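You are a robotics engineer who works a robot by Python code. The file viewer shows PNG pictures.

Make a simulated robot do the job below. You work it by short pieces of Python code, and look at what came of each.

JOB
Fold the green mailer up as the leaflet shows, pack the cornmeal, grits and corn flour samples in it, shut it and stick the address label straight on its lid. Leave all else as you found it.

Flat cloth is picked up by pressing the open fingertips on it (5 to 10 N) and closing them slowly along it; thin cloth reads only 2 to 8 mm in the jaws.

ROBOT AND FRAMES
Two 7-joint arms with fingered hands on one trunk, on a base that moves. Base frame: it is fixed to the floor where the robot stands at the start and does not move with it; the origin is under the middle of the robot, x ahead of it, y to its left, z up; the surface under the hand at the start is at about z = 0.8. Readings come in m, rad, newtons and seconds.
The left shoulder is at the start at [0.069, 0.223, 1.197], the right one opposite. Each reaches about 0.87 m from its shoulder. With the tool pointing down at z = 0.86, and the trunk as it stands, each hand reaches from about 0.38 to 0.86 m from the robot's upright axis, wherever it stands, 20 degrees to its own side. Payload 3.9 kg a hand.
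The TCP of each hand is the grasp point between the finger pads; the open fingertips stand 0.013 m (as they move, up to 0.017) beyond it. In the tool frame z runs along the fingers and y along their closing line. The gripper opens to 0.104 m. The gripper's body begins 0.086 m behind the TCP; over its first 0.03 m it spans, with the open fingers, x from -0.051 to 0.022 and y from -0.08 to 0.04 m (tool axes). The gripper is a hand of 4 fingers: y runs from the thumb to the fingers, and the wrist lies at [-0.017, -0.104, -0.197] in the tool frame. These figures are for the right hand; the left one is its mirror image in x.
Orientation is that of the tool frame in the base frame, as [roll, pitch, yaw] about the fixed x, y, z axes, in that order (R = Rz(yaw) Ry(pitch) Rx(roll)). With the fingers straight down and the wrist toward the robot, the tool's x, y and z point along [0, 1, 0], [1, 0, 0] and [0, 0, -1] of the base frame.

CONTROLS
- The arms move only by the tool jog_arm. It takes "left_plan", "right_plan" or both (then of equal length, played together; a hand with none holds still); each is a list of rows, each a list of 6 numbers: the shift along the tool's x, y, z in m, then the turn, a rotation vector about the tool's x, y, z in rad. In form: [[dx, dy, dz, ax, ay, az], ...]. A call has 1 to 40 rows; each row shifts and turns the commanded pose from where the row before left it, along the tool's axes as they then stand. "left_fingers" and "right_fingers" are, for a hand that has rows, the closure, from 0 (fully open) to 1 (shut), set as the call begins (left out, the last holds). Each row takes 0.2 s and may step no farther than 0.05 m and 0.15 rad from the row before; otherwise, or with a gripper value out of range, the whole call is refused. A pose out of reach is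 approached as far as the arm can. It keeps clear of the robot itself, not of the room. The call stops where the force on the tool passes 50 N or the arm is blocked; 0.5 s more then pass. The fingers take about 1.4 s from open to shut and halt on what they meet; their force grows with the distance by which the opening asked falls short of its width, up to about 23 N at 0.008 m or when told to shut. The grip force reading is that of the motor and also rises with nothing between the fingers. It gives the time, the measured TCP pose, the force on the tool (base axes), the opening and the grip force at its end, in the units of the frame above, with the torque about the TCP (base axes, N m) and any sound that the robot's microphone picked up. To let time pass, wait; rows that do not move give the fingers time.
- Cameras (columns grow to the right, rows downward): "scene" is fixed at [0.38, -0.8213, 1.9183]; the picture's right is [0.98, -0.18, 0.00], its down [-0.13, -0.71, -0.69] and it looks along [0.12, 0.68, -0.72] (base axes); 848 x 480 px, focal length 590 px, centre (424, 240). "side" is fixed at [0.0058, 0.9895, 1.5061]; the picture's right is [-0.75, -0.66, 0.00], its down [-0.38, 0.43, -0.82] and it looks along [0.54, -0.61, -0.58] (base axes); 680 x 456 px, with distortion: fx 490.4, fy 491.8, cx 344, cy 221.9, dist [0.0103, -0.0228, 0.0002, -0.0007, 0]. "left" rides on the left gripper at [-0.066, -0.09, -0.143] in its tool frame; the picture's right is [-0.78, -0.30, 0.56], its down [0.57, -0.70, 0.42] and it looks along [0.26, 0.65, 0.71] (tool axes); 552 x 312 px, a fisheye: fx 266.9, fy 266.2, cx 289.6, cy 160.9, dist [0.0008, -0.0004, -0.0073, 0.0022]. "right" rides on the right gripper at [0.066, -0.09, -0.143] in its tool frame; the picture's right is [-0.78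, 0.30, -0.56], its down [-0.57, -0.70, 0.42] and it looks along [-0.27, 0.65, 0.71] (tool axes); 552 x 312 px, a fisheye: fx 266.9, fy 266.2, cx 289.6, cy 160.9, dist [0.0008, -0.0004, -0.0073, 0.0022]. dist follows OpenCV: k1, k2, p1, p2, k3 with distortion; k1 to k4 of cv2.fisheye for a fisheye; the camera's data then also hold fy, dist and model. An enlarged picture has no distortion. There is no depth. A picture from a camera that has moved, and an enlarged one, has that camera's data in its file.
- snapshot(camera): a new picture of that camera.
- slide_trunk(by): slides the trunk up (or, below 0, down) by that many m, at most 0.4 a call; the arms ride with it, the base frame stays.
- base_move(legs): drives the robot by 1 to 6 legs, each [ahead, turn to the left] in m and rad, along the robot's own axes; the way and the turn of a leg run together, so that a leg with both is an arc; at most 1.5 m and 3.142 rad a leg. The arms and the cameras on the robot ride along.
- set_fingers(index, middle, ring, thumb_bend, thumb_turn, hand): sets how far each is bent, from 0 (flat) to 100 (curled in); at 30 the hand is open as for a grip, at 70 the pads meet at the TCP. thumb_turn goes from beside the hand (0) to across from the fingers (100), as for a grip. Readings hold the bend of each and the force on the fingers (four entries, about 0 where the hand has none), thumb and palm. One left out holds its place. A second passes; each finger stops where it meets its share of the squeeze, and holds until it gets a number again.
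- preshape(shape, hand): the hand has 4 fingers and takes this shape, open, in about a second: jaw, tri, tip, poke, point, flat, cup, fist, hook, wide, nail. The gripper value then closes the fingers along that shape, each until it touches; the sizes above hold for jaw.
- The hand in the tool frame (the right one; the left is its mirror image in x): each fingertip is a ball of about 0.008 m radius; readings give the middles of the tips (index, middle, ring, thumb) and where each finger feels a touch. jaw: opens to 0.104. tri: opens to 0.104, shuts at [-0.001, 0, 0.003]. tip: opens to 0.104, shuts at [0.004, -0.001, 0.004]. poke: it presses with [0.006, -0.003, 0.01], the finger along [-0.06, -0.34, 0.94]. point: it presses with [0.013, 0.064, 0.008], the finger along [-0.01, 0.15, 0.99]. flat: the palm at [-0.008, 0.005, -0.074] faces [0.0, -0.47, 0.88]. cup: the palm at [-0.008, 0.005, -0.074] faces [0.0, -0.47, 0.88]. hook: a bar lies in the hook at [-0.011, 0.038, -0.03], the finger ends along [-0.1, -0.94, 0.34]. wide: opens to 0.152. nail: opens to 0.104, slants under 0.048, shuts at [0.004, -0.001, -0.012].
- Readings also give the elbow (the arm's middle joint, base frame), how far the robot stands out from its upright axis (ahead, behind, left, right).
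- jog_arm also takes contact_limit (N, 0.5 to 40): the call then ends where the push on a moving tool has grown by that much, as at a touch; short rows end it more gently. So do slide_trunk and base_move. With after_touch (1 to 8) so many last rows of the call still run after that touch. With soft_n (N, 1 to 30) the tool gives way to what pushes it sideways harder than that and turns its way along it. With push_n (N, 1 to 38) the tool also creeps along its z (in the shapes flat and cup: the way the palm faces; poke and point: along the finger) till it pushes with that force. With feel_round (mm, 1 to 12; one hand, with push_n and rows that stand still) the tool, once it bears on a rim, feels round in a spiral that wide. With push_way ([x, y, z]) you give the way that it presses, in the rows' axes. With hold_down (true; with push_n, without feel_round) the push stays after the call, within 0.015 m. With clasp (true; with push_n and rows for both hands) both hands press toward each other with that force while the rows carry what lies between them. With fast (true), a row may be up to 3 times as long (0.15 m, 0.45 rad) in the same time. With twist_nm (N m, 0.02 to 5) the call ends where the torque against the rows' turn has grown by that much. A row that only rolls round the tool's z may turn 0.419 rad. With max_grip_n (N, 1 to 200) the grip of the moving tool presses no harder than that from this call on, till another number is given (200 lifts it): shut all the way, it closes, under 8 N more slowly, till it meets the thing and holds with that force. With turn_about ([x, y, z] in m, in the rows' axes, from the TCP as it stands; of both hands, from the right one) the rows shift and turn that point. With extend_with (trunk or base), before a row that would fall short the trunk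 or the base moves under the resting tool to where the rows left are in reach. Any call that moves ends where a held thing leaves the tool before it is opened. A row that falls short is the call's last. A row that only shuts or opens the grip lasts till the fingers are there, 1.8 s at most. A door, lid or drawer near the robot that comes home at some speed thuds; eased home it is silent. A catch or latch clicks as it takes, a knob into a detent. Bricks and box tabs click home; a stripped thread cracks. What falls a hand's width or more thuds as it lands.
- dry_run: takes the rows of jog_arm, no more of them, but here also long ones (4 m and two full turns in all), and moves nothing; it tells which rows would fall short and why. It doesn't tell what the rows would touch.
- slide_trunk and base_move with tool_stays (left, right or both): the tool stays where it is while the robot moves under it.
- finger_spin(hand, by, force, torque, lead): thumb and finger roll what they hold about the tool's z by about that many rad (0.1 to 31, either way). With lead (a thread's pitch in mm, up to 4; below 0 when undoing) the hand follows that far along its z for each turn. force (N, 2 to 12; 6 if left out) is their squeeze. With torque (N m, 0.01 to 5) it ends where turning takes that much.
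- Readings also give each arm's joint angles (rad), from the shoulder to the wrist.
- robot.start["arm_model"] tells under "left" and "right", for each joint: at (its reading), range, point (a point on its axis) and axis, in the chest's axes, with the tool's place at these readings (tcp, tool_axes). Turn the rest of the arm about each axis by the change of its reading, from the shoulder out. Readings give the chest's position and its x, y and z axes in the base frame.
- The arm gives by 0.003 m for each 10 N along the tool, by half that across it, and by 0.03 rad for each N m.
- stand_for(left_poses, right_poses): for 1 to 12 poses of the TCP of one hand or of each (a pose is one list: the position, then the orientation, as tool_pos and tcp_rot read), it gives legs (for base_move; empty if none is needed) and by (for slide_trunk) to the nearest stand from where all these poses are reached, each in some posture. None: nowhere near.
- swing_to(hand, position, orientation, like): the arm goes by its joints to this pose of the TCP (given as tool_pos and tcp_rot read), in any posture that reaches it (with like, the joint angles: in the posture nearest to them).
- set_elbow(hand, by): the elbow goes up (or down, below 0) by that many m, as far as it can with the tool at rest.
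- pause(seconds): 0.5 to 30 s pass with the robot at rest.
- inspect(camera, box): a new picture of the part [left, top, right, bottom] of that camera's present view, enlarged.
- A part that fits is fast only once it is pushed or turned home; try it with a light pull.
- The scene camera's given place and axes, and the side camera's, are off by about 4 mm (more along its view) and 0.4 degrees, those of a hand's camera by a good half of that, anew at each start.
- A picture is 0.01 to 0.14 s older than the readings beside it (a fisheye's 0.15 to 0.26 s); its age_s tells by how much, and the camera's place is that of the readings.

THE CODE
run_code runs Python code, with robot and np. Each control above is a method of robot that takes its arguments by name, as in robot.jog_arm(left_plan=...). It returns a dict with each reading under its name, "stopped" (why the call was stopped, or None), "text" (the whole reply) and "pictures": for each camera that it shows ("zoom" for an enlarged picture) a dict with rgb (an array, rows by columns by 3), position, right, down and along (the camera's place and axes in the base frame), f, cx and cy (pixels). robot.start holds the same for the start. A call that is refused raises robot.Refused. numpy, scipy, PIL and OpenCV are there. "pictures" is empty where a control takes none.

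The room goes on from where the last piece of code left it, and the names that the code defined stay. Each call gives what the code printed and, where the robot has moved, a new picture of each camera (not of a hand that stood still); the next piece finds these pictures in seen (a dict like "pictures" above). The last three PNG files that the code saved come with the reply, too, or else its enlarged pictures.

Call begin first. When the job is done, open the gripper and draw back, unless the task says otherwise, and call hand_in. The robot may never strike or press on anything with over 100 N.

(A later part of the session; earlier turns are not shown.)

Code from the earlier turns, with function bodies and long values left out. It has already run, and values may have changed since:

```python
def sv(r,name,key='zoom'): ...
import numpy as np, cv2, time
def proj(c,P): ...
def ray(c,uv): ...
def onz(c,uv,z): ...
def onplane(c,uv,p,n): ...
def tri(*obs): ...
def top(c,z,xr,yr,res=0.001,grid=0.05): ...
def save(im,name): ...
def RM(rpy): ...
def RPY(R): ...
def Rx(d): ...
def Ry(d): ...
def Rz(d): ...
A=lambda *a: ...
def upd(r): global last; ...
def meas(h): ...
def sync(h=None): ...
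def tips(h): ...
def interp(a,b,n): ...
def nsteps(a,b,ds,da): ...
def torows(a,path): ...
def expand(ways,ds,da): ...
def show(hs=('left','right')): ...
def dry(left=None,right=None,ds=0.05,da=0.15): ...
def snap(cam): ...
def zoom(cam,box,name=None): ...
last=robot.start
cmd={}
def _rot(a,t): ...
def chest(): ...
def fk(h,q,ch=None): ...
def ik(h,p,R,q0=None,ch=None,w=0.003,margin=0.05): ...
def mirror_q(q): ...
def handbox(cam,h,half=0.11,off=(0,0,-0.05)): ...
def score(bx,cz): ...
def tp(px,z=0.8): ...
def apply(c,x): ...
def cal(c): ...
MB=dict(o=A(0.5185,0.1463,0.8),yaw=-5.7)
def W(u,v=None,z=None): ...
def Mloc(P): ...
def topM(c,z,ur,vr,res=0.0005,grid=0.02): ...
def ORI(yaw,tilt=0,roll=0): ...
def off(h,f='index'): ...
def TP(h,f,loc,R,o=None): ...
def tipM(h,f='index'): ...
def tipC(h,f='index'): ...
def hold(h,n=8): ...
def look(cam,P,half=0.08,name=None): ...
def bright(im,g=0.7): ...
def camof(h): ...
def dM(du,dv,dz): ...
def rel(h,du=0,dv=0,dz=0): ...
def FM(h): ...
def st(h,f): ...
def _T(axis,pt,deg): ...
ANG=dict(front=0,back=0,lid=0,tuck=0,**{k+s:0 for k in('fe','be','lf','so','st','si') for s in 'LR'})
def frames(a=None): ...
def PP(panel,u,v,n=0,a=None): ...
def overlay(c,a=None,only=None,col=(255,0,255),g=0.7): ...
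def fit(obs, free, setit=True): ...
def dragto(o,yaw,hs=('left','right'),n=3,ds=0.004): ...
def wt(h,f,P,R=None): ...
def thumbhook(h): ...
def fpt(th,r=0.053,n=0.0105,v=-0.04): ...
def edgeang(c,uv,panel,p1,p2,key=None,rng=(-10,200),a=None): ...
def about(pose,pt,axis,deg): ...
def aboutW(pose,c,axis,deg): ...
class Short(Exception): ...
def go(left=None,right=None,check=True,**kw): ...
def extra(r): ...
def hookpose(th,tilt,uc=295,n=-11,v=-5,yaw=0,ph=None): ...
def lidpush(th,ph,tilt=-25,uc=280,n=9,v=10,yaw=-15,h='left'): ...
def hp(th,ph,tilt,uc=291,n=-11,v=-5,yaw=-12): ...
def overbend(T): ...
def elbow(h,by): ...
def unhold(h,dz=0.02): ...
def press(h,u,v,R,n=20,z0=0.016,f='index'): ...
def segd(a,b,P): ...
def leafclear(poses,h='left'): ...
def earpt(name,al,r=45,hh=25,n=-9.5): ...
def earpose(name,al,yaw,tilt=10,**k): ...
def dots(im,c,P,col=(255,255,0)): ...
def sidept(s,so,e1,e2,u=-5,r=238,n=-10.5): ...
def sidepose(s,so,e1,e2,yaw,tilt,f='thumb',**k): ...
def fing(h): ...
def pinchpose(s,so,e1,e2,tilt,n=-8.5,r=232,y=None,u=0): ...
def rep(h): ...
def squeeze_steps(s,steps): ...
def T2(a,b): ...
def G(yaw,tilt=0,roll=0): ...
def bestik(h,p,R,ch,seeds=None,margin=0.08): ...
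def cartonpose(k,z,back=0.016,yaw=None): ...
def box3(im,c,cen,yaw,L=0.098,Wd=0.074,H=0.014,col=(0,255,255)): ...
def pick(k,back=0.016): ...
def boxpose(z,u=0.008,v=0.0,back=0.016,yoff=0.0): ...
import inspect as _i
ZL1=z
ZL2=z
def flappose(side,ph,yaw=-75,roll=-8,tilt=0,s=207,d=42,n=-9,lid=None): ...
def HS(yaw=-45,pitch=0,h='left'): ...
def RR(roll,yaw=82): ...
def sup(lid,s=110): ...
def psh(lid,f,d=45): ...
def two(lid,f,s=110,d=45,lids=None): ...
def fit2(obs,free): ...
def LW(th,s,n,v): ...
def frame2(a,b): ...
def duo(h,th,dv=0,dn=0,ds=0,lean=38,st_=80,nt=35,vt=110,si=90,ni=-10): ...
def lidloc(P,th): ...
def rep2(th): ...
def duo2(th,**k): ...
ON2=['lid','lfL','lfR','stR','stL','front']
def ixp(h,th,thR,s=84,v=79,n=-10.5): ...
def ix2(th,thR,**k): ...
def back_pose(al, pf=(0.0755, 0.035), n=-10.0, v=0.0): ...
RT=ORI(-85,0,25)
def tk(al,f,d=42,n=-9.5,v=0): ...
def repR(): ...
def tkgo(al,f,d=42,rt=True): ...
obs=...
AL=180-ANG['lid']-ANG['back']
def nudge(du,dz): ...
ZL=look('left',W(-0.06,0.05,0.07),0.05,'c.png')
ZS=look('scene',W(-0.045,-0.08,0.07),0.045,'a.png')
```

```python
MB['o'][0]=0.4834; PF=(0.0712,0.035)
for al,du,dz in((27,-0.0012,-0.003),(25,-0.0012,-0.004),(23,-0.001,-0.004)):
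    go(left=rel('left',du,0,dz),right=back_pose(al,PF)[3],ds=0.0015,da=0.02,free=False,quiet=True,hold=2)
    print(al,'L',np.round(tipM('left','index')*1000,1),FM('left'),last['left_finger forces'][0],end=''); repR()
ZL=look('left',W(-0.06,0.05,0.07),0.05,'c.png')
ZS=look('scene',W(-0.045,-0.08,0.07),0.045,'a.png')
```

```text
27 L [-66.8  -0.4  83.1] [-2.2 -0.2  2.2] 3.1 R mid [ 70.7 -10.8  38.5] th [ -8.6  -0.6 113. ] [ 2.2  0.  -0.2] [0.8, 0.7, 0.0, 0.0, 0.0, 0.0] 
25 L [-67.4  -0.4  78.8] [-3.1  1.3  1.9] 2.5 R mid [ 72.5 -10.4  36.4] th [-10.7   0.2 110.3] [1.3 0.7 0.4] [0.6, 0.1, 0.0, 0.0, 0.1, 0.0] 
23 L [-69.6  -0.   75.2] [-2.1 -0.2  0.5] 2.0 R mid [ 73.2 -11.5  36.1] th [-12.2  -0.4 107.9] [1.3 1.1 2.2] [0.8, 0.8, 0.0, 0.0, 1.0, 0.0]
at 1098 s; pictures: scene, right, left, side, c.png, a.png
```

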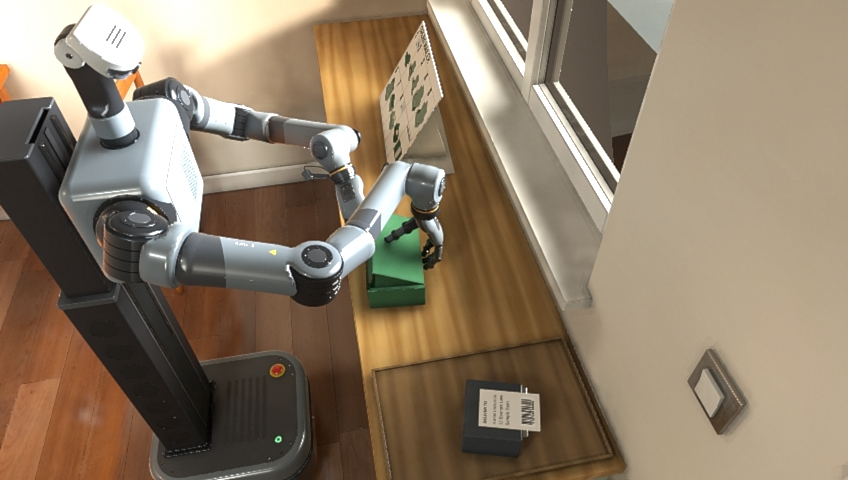

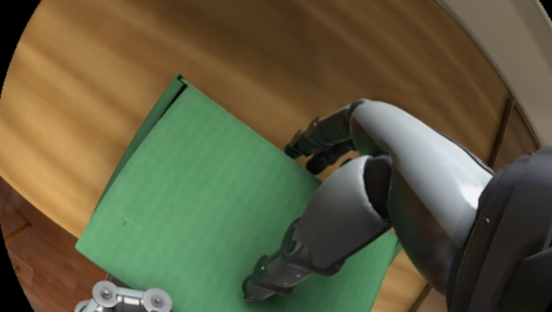

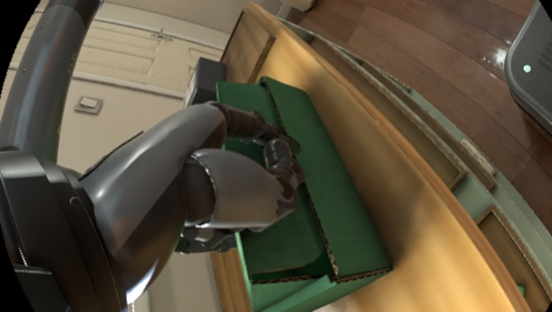

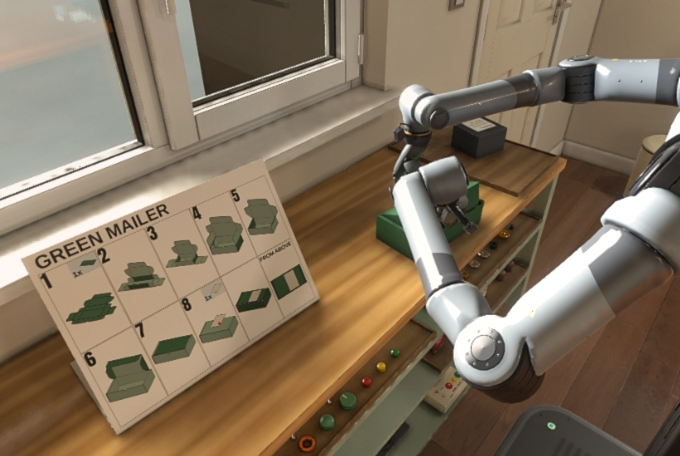

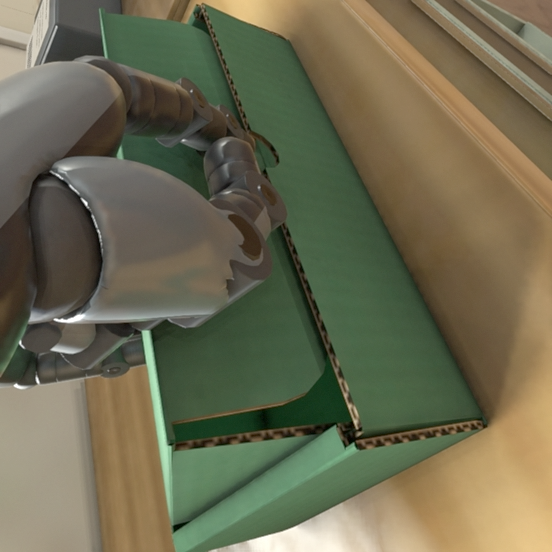

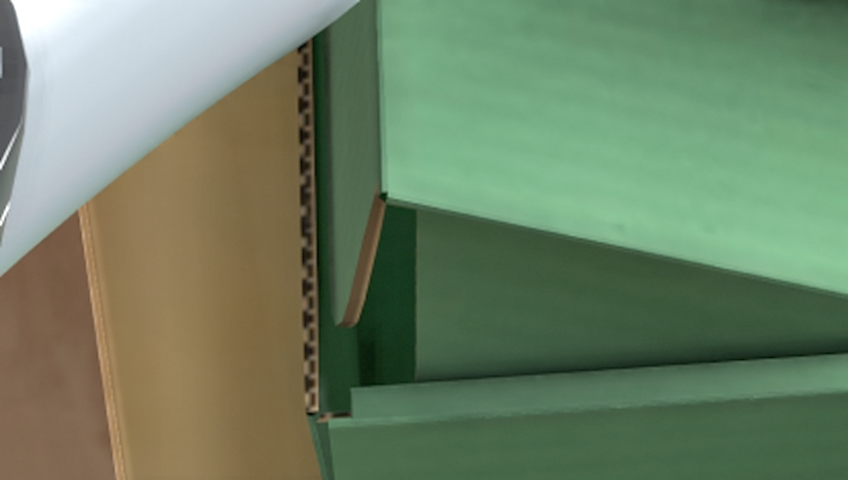

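```python
go(left=rel('left',-0.003,0,0),right=back_pose(21,PF)[3],ds=0.0015,da=0.02,free=False,quiet=True,hold=1); st('left','index'); repR()
go(left=rel('left',-0.012,0,0.004),ds=0.003,free=False,quiet=True,hold=1); repR()
go(left=TP('left','index',(-0.10,0.03,0.11),RT),ds=0.01,quiet=True)
for al in (18,14,10,6,3):
    go(right=back_pose(al,(0.074,0.035))[3],ds=0.002,da=0.02,free=False,quiet=True,hold=1); print(al,end=''); repR()
ZL=look('left',W(-0.04,0.03,0.06),0.08,'c.png')
ZS=look('scene',W(0,-0.03,0.06),0.10,'a.png')
```

```text
[-70.9   0.7  74.1] [-1.4  0.3  0.4] [1.2, 0.1, 0.0, 0.0, 0.0, 0.0] [[-0.0078, 0.0677, 0.0056], None, None, None] [-0.013, 0.0622, -0.0002] 
 R mid [ 71.7 -11.1  36.7] th [-13.5  -0.  106. ] [ 1.8 -1.2  2.2] [0.8, 0.6, 0.0, 0.1, 1.7, 0.0] 
 R mid [ 72.7 -10.5  36.7] th [-11.3   0.8 104. ] [ 0.1 -1.   3.9] [0.9, 0.0, 0.1, 0.1, 2.7, 0.1] 
18 R mid [ 74.9 -10.8  39.6] th [-12.6   0.3 102.2] [-0.5  0.4  3.8] [0.0, 0.1, 0.0, 0.0, 3.9, 0.0] 
14 R mid [ 75.7 -11.1  37.9] th [-15.7   0.1  95.5] [1.7 0.1 3.1] [0.0, 0.1, 0.0, 0.1, 3.5, 0.0] 
10 R mid [ 76.2 -10.6  37.9] th [-16.8   1.7  90.6] [1.2 0.4 2.8] [0.0, 0.1, 0.1, 0.0, 3.2, 0.0] 
6 R mid [75.1 -9.8 38. ] th [-20.8   2.2  85.1] [ 1.9 -0.2  3.2] [0.0, 0.0, 0.0, 0.1, 3.4, 0.1] 
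3 R mid [74.7 -9.7 36.5] th [-22.2   3.1  78.3] [1.  0.3 2.3] [0.0, 0.0, 0.0, 0.0, 2.7, 0.0]
at 1110 s; pictures: scene, right, left, side, c.png, a.png
```

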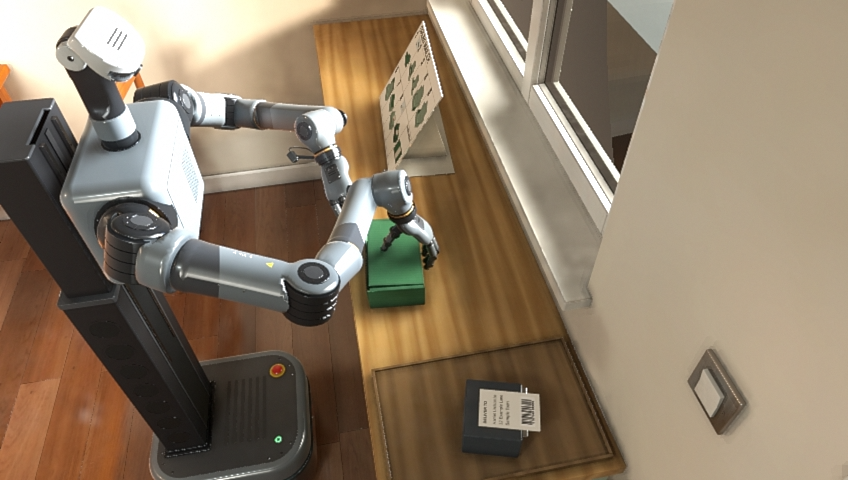

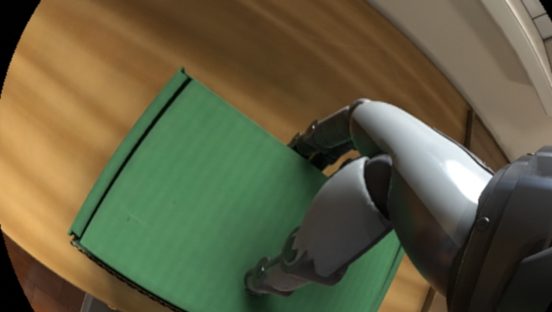

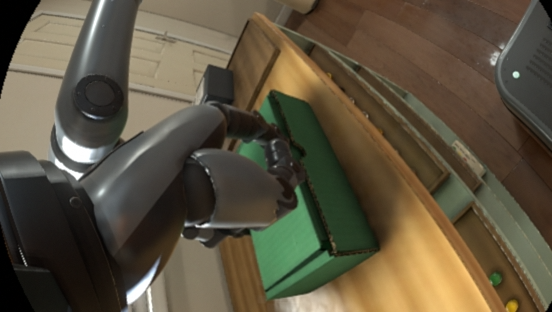

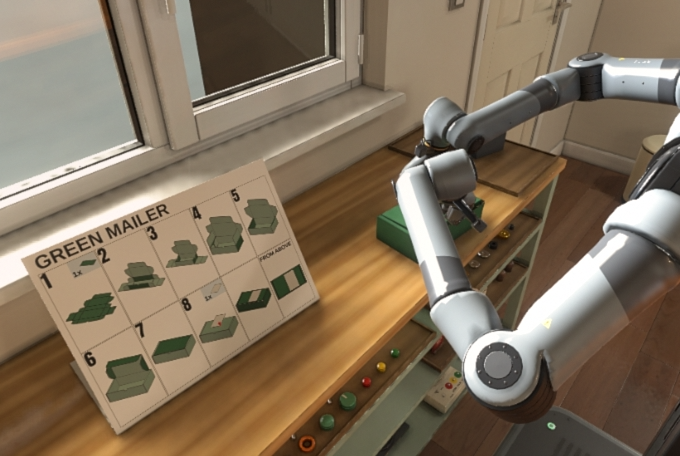

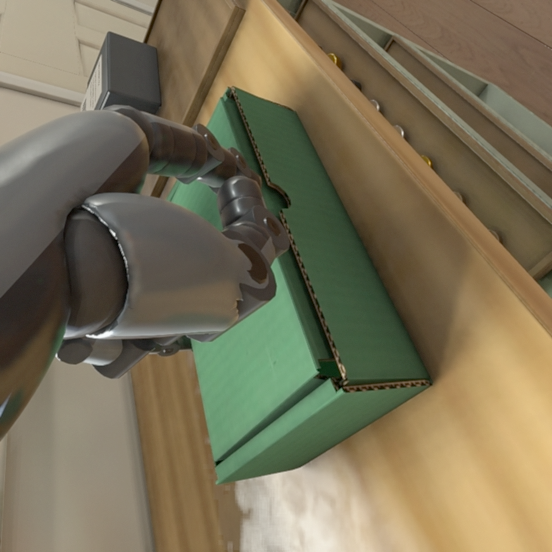

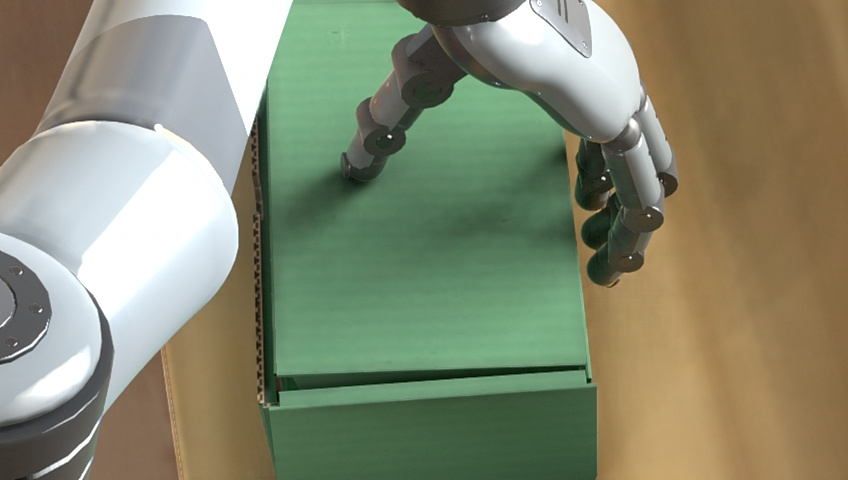

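```python
for al in (1.5,0,-1.5,-3,-4.5):
    go(right=back_pose(al,(0.076,0.035))[3],ds=0.001,da=0.02,free=False,quiet=True,hold=2); print(al,end=''); repR()
    if last['right_finger forces'][4]>7: break
ZL=look('left',W(-0.04,0.03,0.06),0.08,'c.png')
ZS=look('scene',W(0,-0.03,0.06),0.10,'a.png')
```

```text
1.5 R mid [78.2 -9.7 37.2] th [-21.2   2.7  77.4] [-0.  -0.5  2.1] [0.0, 0.0, 0.1, 0.1, 1.7, 0.1] 
0 R mid [ 76.7 -10.9  36. ] th [-23.2   0.2  74.2] [1.1 0.3 1.5] [0.1, 0.0, 0.0, 0.0, 2.2, 0.0] 
-1.5 R mid [79.  -9.9 38.5] th [-22.9   1.2  72.8] [1.  0.1 3.2] [0.0, 0.0, 0.0, 0.0, 2.6, 0.1] 
-3 R mid [ 77.7 -11.1  38.2] th [-24.    1.2  70.8] [ 0.2 -0.1  3.5] [0.0, 0.1, 0.1, 0.0, 2.6, 0.0] 
-4.5 R mid [ 78.4 -11.3  39.4] th [-24.1   1.1  69.6] [1.2 0.9 5.5] [0.0, 0.0, 0.0, 0.0, 5.2, 0.1]
at 1117 s; pictures: scene, right, side, c.png, a.png
```

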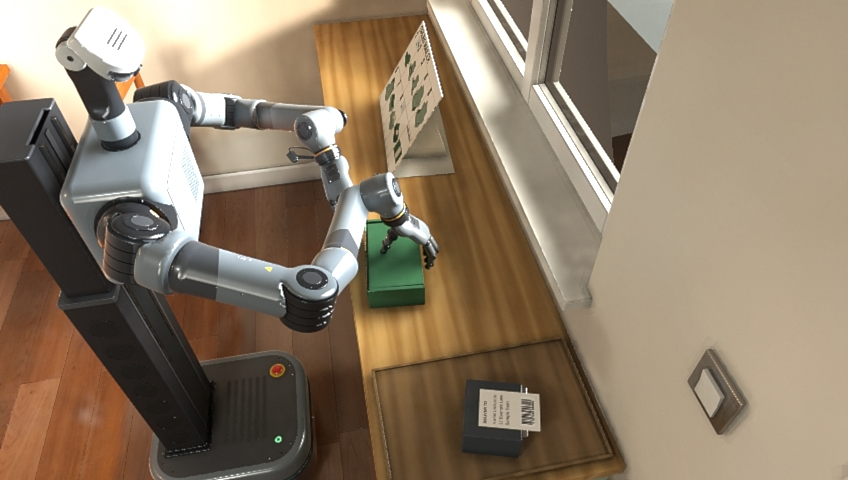

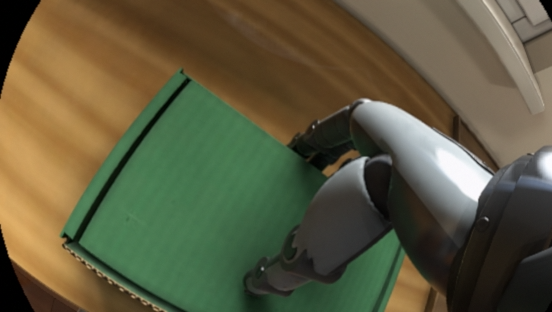

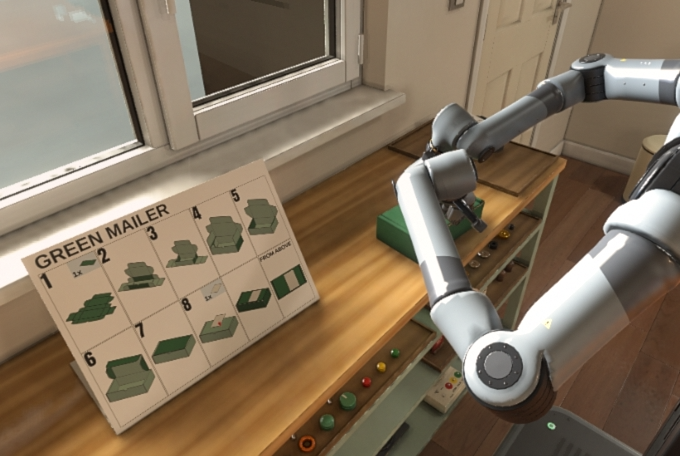

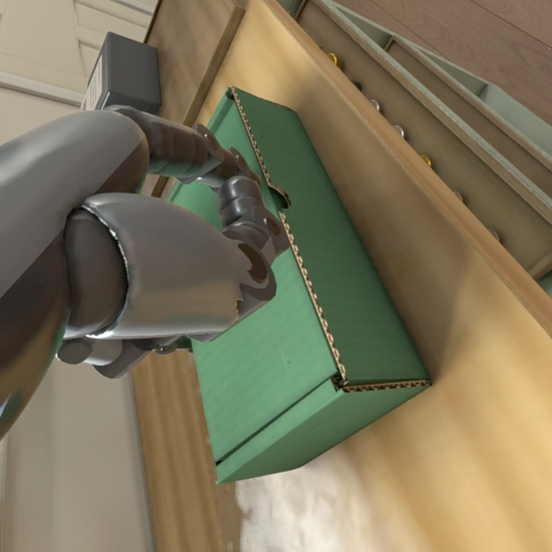

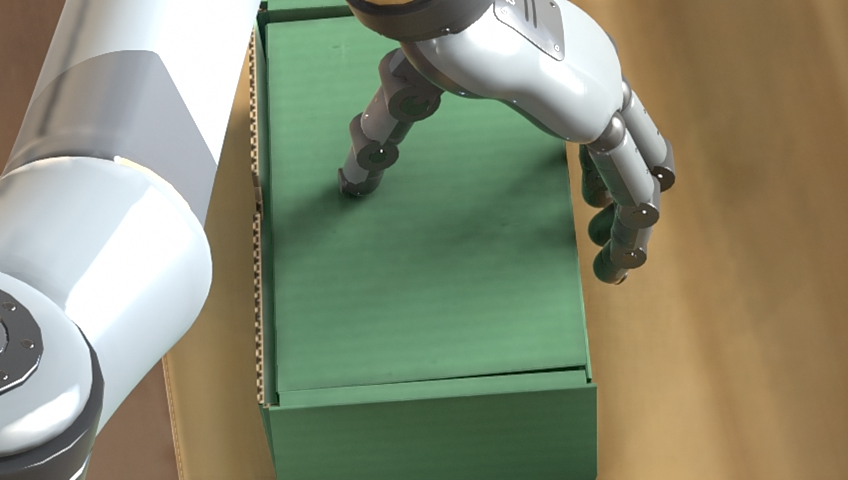

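```python
upd(robot.pause(seconds=8)); repR()
for al in (-3,-1.5,0,2,5,9):
    go(right=back_pose(al,(0.078,0.037))[3],ds=0.0015,da=0.02,free=False,quiet=True,hold=1); print(al,end=''); repR()
p,R=cmd['right']
go(right=[(p+A(0.004,0,0.06),R),(A(0.50,-0.06,1.0),G(25,10))],left=[TP('left','index',(-0.10,0.10,0.15),RT),(W(-0.04,0.25,0.17),ORI(-75,0,10))],ds=0.015,da=0.1)
upd(robot.pause(seconds=3))
ZL=look('left',W(-0.0,0.03,0.05),0.11,'c.png')
ZS=look('scene',W(0,0,0.05),0.12,'a.png'); ZD=look('side',W(0,0,0.04),0.10,'b.png')
```

```text
R mid [ 78.1 -11.2  39.4] th [-24.4   0.1  70.3] [0.9 0.5 5.3] [0.0, 0.0, 0.0, 0.1, 5.0, 0.0] 
-3 R mid [ 78.7 -10.9  38.9] th [-25.1   0.6  70.9] [-0.3 -0.   2.8] [0.0, 0.0, 0.0, 0.0, 2.4, 0.0] 
-1.5 R mid [79.4 -9.5 39. ] th [-22.7   2.   71.3] [-0.4 -0.7  0.3] [0.0, 0.1, 0.0, 0.1, 0.6, 0.1] 
0 R mid [79.9 -9.6 39.3] th [-23.8   0.9  74.8] [ 0.9  0.1 -0.6] [0.0, 0.0, 0.0, 0.1, 0.1, 0.0] 
2 R mid [80.  -9.3 38.9] th [-22.8   1.4  76.9] [-0.3 -0.4 -0.5] [0.1, 0.0, 0.0, 0.1, 0.0, 0.0] 
5 R mid [79.5 -9.7 39.8] th [-21.7   1.4  81.8] [-1.1  0.2  0.4] [0.0, 0.1, 0.0, 0.1, 0.1, 0.1] 
9 R mid [79.5 -9.7 39.7] th [-18.8   1.6  88. ] [0.8 0.9 1. ] [0.0, 0.1, 0.1, 0.0, 0.1, 0.0] 
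  left p [0.4699 0.3904 0.9699] err mm [ 0.7 -0.5 -0.1] 0.1deg F [0.5, 0.1, 0.1] ff [0.0, 0.1, 0.0, 0.0, 0.0, 0.0] gap 0.0001
  right p [ 0.5012 -0.061   1.    ] err mm [ 1.2 -1.   0. ] 0.4deg F [-0.3, -0.3, 0.8] ff [0.0, 0.0, 0.1, 0.0, 0.0, 0.0] gap 0.0947
at 1138 s; pictures: scene, right, left, side, c.png, a.png, b.png
```

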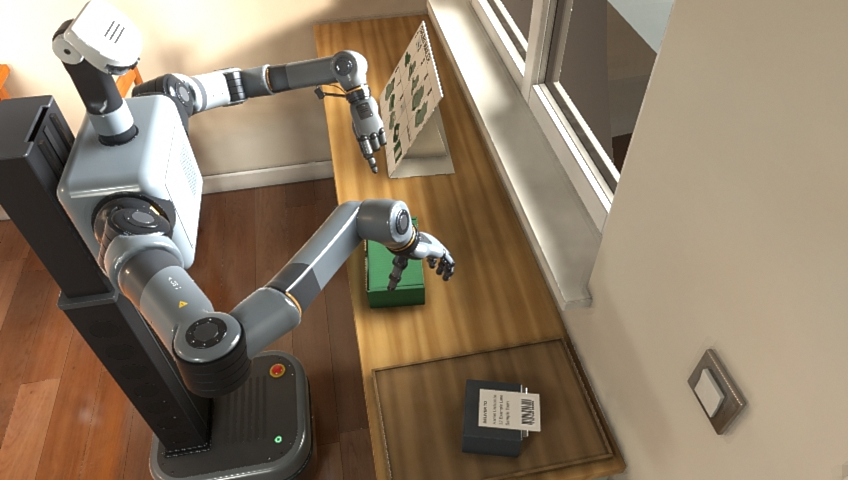

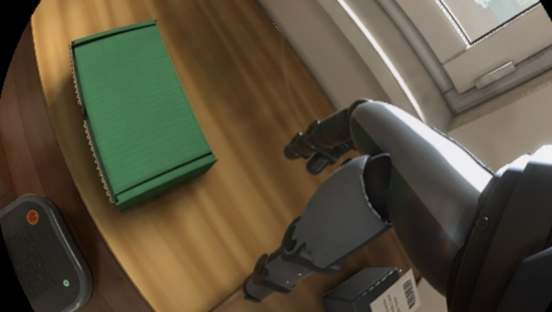

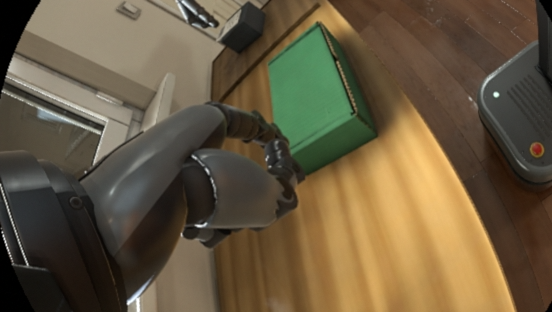

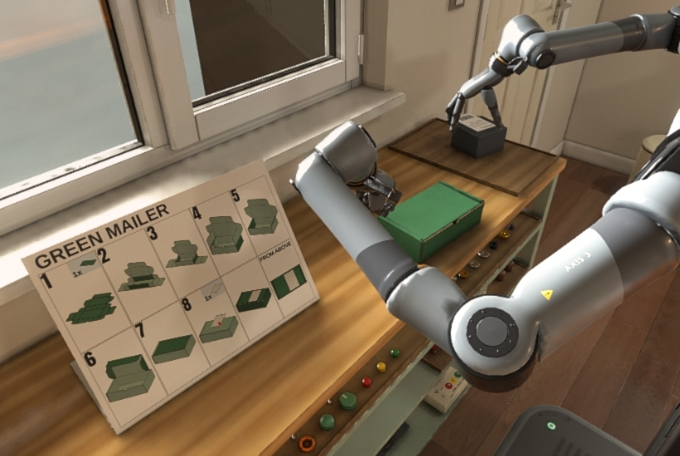

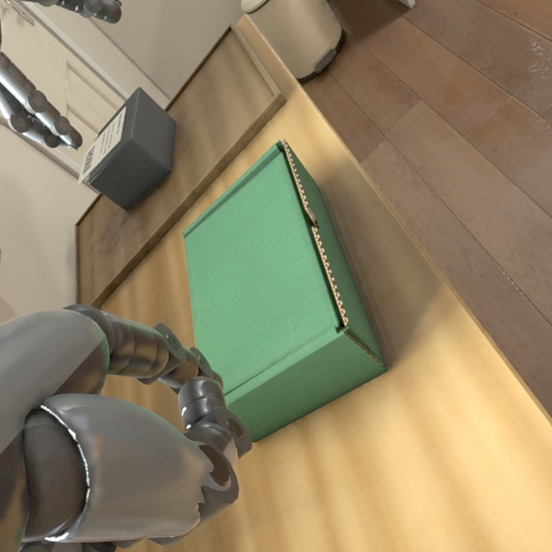

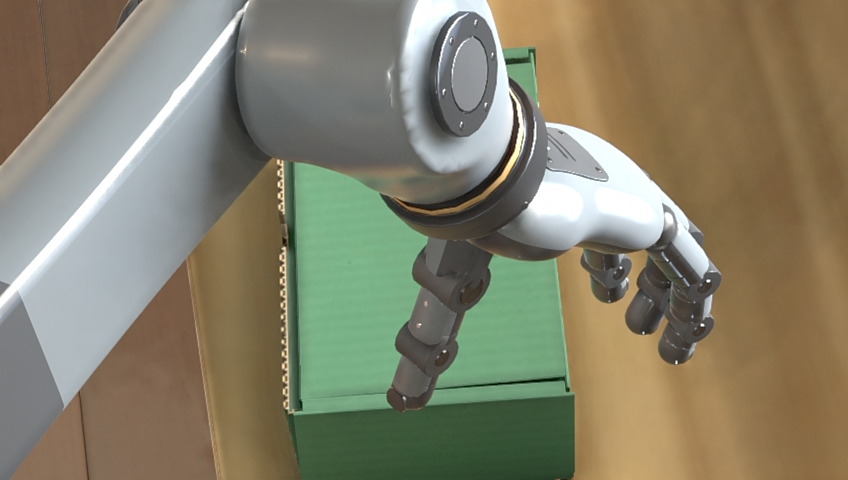

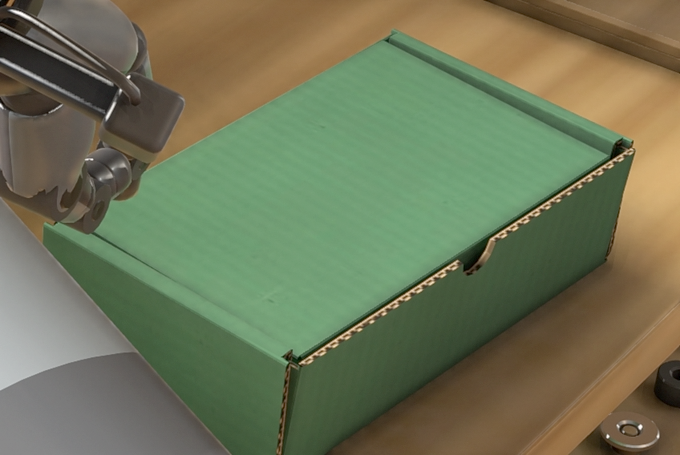

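```python
c=cal(seen['left']) if 'left' in seen else None
z=look('left',A(0.2,-1.2,0.2),0.9,'a.png'); ZF=z
look('scene',A(0.64,-0.32,0.87),0.075,'b.png')
ZD=look('side',A(0.64,-0.32,0.86),0.09,'c.png')
ZS=look('scene',A(0.64,-0.32,0.87),0.075)
```

```text
at 1138 s; pictures: a.png, b.png, c.png
```

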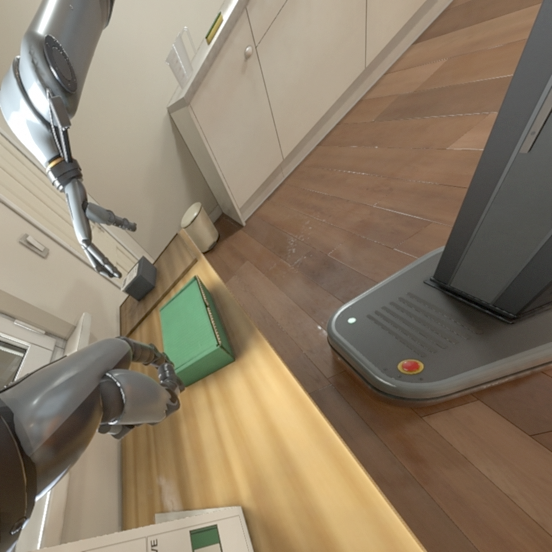

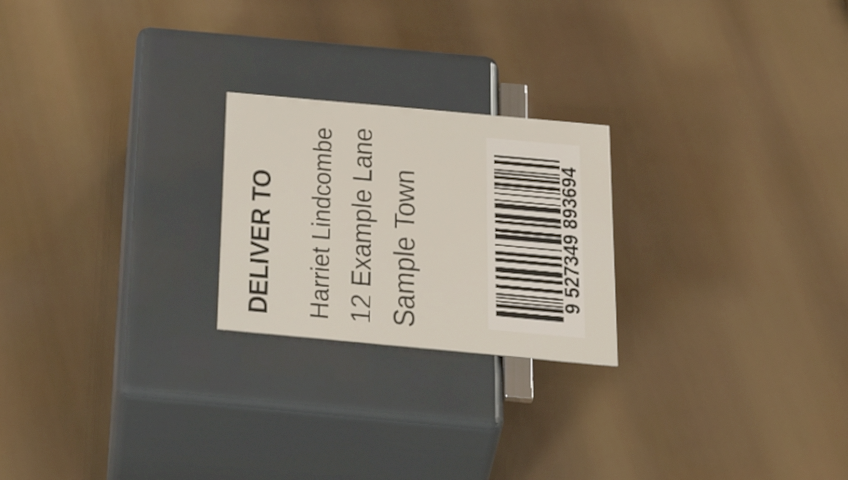

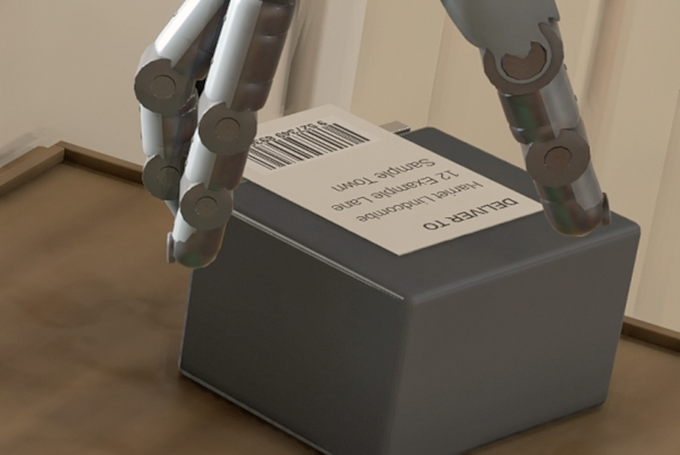

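```python
def tri2(obs):
    M=np.zeros((3,3)); b=np.zeros(3)
    for c,uv in obs:
        c=cal(c); d=ray(c,uv); Q=np.eye(3)-np.outer(d,d); M+=Q; b+=Q@c['position']
    P=np.linalg.solve(M,b)
    return P,[round(float(np.linalg.norm(np.cross(P-cal(c)['position'],ray(cal(c),uv)))*1000),1) for c,uv in obs]
def atz(c,uv,z):
    c=cal(c); d=ray(c,uv); return c['position']+d*(z-c['position'][2])/d[2]
for uv in((243,226),(330,130),(455,3),(210,250)): print('floor',atz(ZF,uv,0))
LC={}
LC['fr']=tri2([(ZS,(618,366)),(ZL1,(153,431)),(ZL2,(135,428)),(ZD,(329,104))])
LC['fl']=tri2([(ZS,(609,126)),(ZL1,(281,253)),(ZL2,(246,270))])
LC['nl']=tri2([(ZS,(227,92)),(ZL1,(84,95)),(ZL2,(76,124)),(ZD,(399,255))])
for k,v in LC.items(): print(k,np.round(v[0],4),v[1])
print('nr',atz(ZS,(217,329),0.882))
print('plate r',tri2([(ZS,(534,398)),(ZL1,(40,439)),(ZL2,(26,436))]),'plate l',tri2([(ZS,(526,85)),(ZL1,(258,211)),(ZL2,(226,232))]))
print('disp far right top',atz(ZS,(501,421),0.881),'near right',atz(ZS,(122,392),0.881))
```

```text
floor [-0.0356 -1.5496  0.    ]
floor [-0.8073 -1.6023  0.    ]
floor [-1.4248 -1.5595  0.    ]
floor [ 0.2995 -1.7099  0.    ]
fr [ 0.6797 -0.3734  0.8817] [0.7, 0.4, 0.7, 0.9]
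fl [ 0.704  -0.2954  0.8727] [0.9, 0.3, 0.7]
nl [ 0.5917 -0.2686  0.8822] [0.3, 0.7, 1.0, 0.8]
nr [ 0.5703 -0.3418  0.882 ]
plate r (array([ 0.6537, -0.3778,  0.8805]), [0.5, 0.4, 0.8]) plate l (array([ 0.6805, -0.2847,  0.8851]), [0.0, 0.6, 0.5])
disp far right top [ 0.6427 -0.3831  0.881 ] near right [ 0.5392 -0.3548  0.881 ]
at 1138 s; pictures: none, as the robot has not moved
```

```python
upd(robot.preshape(shape='tip',hand='right')); upd(robot.pause(seconds=1.0)); print(last['right_fingertips'],last['right_bend'])
go(right=(None,None),rf=0.8,hold=8,quiet=True); upd(robot.pause(seconds=0.6)); print(last['right_fingertips'],last['right_bend'],last['right_finger_gap'])
LY=-16.1; LAo=A(0.6797,-0.3734,0.882); La=Rz(LY)@A(1,0,0); Ll=Rz(LY)@A(0,1,0)
PIN=LAo-0.0105*La+0.017*Ll
RG=G(-90+20,90); print(np.round(RG,2))
OP=A(0.004,-0.001,0.004)
pg=PIN-RG@OP
print('wrist',pg+RG@A(-0.017,-0.104,-0.197),'cam',pg+RG@A(0.066,-0.09,-0.143))
r=robot.stand_for(right_poses=[list(map(float,pg))+list(map(float,RPY(RG)))]); print(r['text'])
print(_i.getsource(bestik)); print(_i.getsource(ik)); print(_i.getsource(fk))
look('side',meas('right')[0]+A(0,0,0.04),0.11,'a.png');
```

```text
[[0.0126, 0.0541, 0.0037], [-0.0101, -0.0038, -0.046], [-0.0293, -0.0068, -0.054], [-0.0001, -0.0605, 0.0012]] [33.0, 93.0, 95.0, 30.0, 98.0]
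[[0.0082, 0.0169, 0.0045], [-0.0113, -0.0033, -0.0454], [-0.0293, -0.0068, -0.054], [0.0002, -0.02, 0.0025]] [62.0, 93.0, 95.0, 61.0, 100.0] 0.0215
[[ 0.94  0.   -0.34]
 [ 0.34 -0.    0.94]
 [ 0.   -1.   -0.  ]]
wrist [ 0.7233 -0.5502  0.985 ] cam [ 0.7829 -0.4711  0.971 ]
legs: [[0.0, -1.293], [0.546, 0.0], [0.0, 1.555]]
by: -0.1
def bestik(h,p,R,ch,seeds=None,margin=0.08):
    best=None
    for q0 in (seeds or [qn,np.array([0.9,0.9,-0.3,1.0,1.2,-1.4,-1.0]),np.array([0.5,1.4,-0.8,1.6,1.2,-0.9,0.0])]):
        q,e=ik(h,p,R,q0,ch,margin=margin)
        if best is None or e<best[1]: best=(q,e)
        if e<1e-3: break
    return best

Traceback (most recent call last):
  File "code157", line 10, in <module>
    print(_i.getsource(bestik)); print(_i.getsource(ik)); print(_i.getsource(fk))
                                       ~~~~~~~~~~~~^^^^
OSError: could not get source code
at 1144 s; pictures: scene, right, side
```

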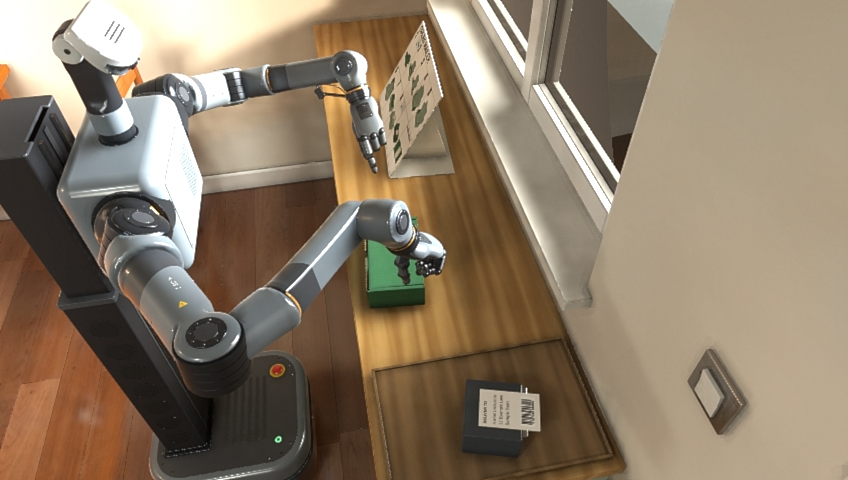

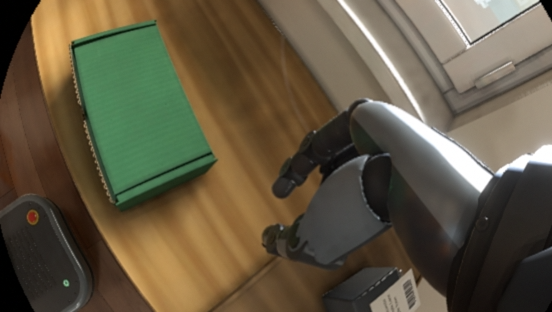

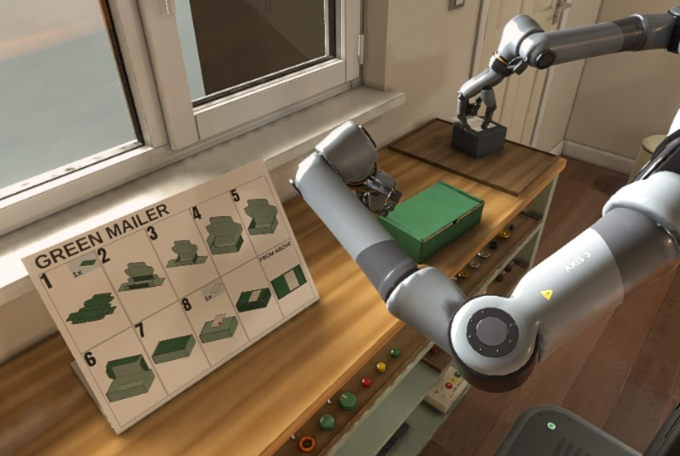

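```python
def ftip(h='right'): print(np.round(np.array(last[h+'_fingertips'])[[0,3]]*1000,1).tolist(),last[h+'_bend'],last[h+'_finger forces'],last.get(h+'_touch'),last[h+'_finger_gap'])
go(right=(None,None),rf=1.0,hold=8,quiet=True); upd(robot.pause(seconds=0.6)); ftip()
go(right=(None,None),rf=0.8,hold=8,quiet=True); ftip()
upd(robot.set_fingers(hand='right',thumb_turn=93)); upd(robot.pause(seconds=0.6)); ftip()
upd(robot.set_fingers(hand='right',index=70,thumb_bend=70)); upd(robot.pause(seconds=0.6)); ftip()
upd(robot.set_fingers(hand='right',index=76,thumb_bend=76)); upd(robot.pause(seconds=0.6)); ftip()
look('right',meas('right')[0],0.03,'b.png'); look('side',meas('right')[0]+A(0,0,0.02),0.07,'a.png');
```

```text
[[6.1, -8.3, -0.8], [-4.6, 4.3, -1.2]] [75.0, 99.0, 100.0, 71.0, 100.0] [0.0, 0.1, 0.0, 0.1, 0.0, 0.0] None 0.0
[[7.1, 17.1, 4.2], [-2.0, -19.0, 2.8]] [63.0, 93.0, 95.0, 63.0, 100.0] [0.0, 0.0, 0.0, 0.0, 0.0, 0.1] None 0.0205
[[7.1, 17.1, 4.2], [8.6, -19.2, 2.7]] [63.0, 93.0, 95.0, 62.0, 95.0] [0.0, 0.0, 0.0, 0.1, 0.0, 0.0] None 0.0223
[[6.8, 8.0, 3.8], [8.9, -9.7, 3.1]] [70.0, 93.0, 95.0, 69.0, 96.0] [0.0, 0.1, 0.0, 0.0, 0.0, 0.0] None 0.0031
[[6.9, 7.1, 1.1], [10.2, -4.7, 2.9]] [71.0, 93.0, 95.0, 72.0, 95.0] [0.0, 0.1, 0.0, 0.0, 0.0, 0.0] None 0.0002
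at 1155 s; pictures: scene, right, side, b.png, a.png
```

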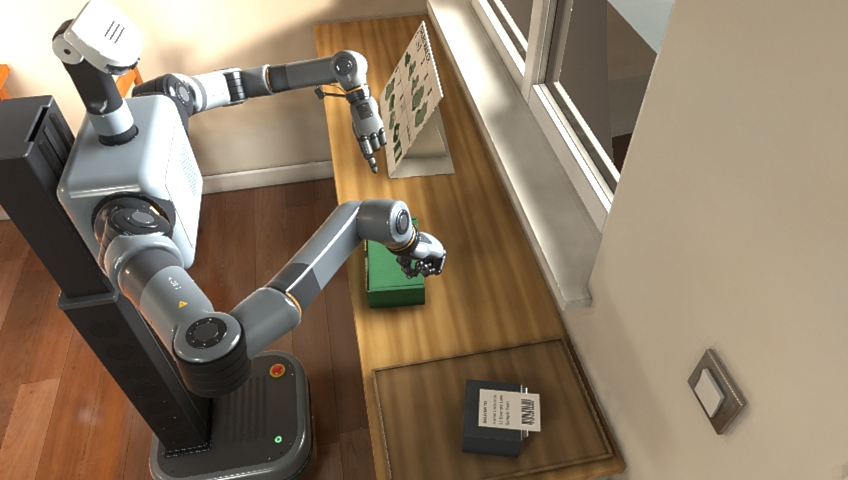

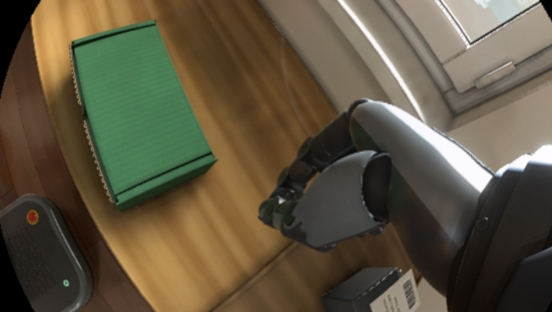

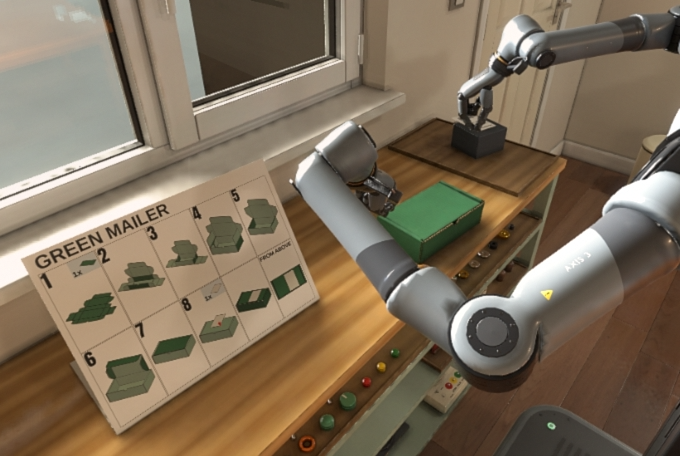

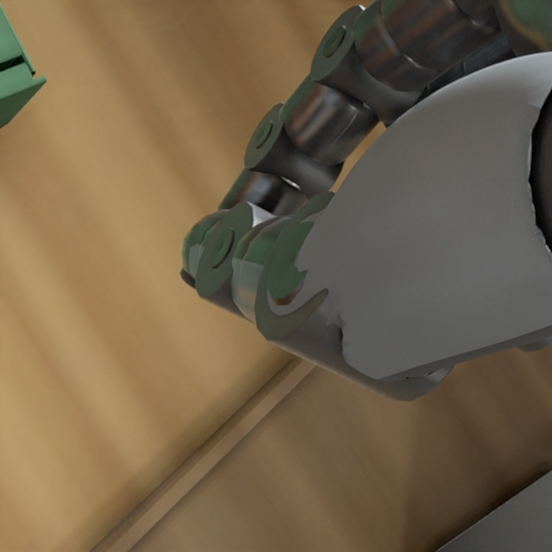

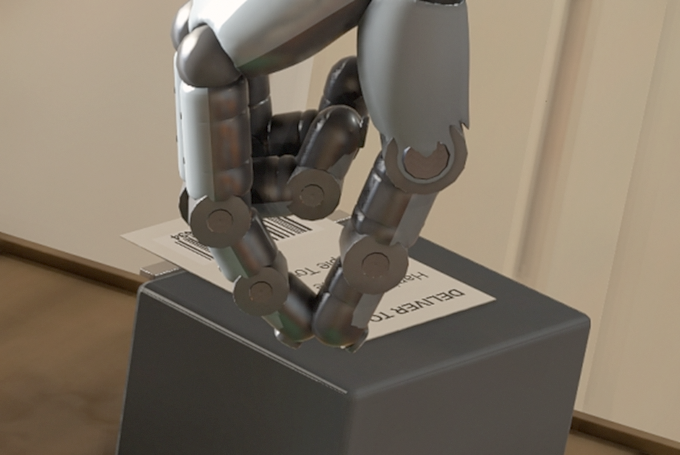

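```python
upd(robot.set_fingers(hand='right',index=60,thumb_bend=60,thumb_turn=94.5)); upd(robot.pause(seconds=0.6)); ftip()
bx,by,_=last['robot x, y, heading']
q0=np.array(last['right_joint angles']); print(q0)
def ikat(p,R,base,tr,q,h='right'):
    sh=A(base[0]-bx,base[1]-by,tr)
    q,e=ik(h,p-sh,R,q); return q,e,fk(h,q)[2][3]+sh
for base,tr in(((0.06,-0.33),-0.10),((0.06,-0.33),-0.05),((0.06,-0.25),-0.12)):
    q=q0.copy(); print(base,tr)
    for p,R in((A(0.58,-0.50,1.0),G(0,30)),(A(0.62,-0.50,0.96),G(-40,60)),(pg-RG@A(0,0,0.06)+A(0,0,0.02),RG),(pg,RG),(pg+A(0.02,0,0.05),RG)):
        q,e,el=ikat(p,R,base,tr,q); print('  ',np.round(q,2),round(e,4),np.round(el,3))
qp=q.copy()
# place
Rl=Rz(MB['yaw'])@Ry(-24)@Rz(-LY)@RG
pp=W(0.042,-0.021,0.107)-Rl@OP
print('wrist',pp+Rl@A(-0.017,-0.104,-0.197))
for base,tr in(((0.0,0.14),0),((0.0,0.08),-0.05),((-0.05,0.14),-0.05),((0.04,0.0),-0.1)):
    q,e,el=ikat(pp,Rl,base,tr,qp); print(base,tr,np.round(q,2),round(e,4),np.round(el,3))
```

```text
[[8.4, 20.4, 4.5], [8.4, -22.8, 2.9]] [61.0, 93.0, 95.0, 58.0, 96.0] [0.0, 0.1, 0.0, 0.0, 0.0, 0.0] None 0.0285
[ 1.105  1.403 -1.101  2.128  1.326 -1.068  0.613]
(0.06, -0.33) -0.1
   [ 1.42  1.22 -1.08  1.94  1.68 -1.63  1.03] 0.0 [ 0.341 -0.762  1.167]
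   [ 1.36  1.03 -1.1   1.41  2.   -1.76  1.42] 0.0 [ 0.376 -0.729  1.133]
   [ 1.18  0.73 -0.97  0.95  2.24 -1.54  1.6 ] 0.0 [ 0.403 -0.675  1.059]
   [ 1.14  0.72 -1.    1.12  2.22 -1.4   1.69] 0.0 [ 0.4   -0.675  1.046]
   [ 1.24  0.69 -0.97  1.02  2.24 -1.48  1.72] 0.0 [ 0.411 -0.661  1.069]
(0.06, -0.33) -0.05
   [ 1.34  1.22 -1.12  1.98  1.59 -1.55  1.05] 0.0 [ 0.34  -0.767  1.198]
   [ 1.28  1.   -1.11  1.41  1.94 -1.69  1.39] 0.0 [ 0.376 -0.729  1.16 ]
   [ 1.13  0.65 -0.95  0.84  2.17 -1.54  1.51] 0.0001 [ 0.405 -0.657  1.086]
   [ 1.08  0.63 -0.98  1.01  2.15 -1.39  1.61] 0.0 [ 0.399 -0.658  1.071]
   [ 1.17  0.62 -0.96  0.95  2.17 -1.47  1.65] 0.0 [ 0.411 -0.648  1.094]
(0.06, -0.25) -0.12
   [ 1.38  1.39 -1.02  1.91  1.73 -1.65  0.85] 0.0 [ 0.301 -0.711  1.155]
   [ 1.35  1.13 -1.08  1.33  2.   -1.85  1.26] 0.0 [ 0.358 -0.67   1.123]
   [ 1.2   0.82 -0.96  0.85  2.27 -1.69  1.51] 0.0001 [ 0.396 -0.615  1.054]
   [ 1.13  0.85 -0.98  1.1   2.28 -1.52  1.61] 0.0 [ 0.385 -0.628  1.041]
   [ 1.23  0.82 -0.96  0.99  2.29 -1.6   1.65] 0.0 [ 0.398 -0.612  1.063]
wrist [ 0.5557 -0.0661  1.0424]
(0.0, 0.14) 0 [ 0.93  0.96 -1.08  1.71  1.92 -1.02  1.55] 0.0001 [ 0.285 -0.276  1.127]
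(0.0, 0.08) -0.05 [ 1.03  0.89 -1.08  1.76  1.87 -1.03  1.74] 0.0001 [ 0.309 -0.313  1.089]
(-0.05, 0.14) -0.05 [ 1.06  0.89 -1.04  1.53  1.99 -1.15  1.52] 0.0001 [ 0.261 -0.252  1.096]
(0.04, 0.0) -0.1 [ 1.11  0.79 -1.07  1.9   1.73 -1.01  2.05] 0.0001 [ 0.369 -0.365  1.045]
at 1157 s; pictures: scene, right, side
```

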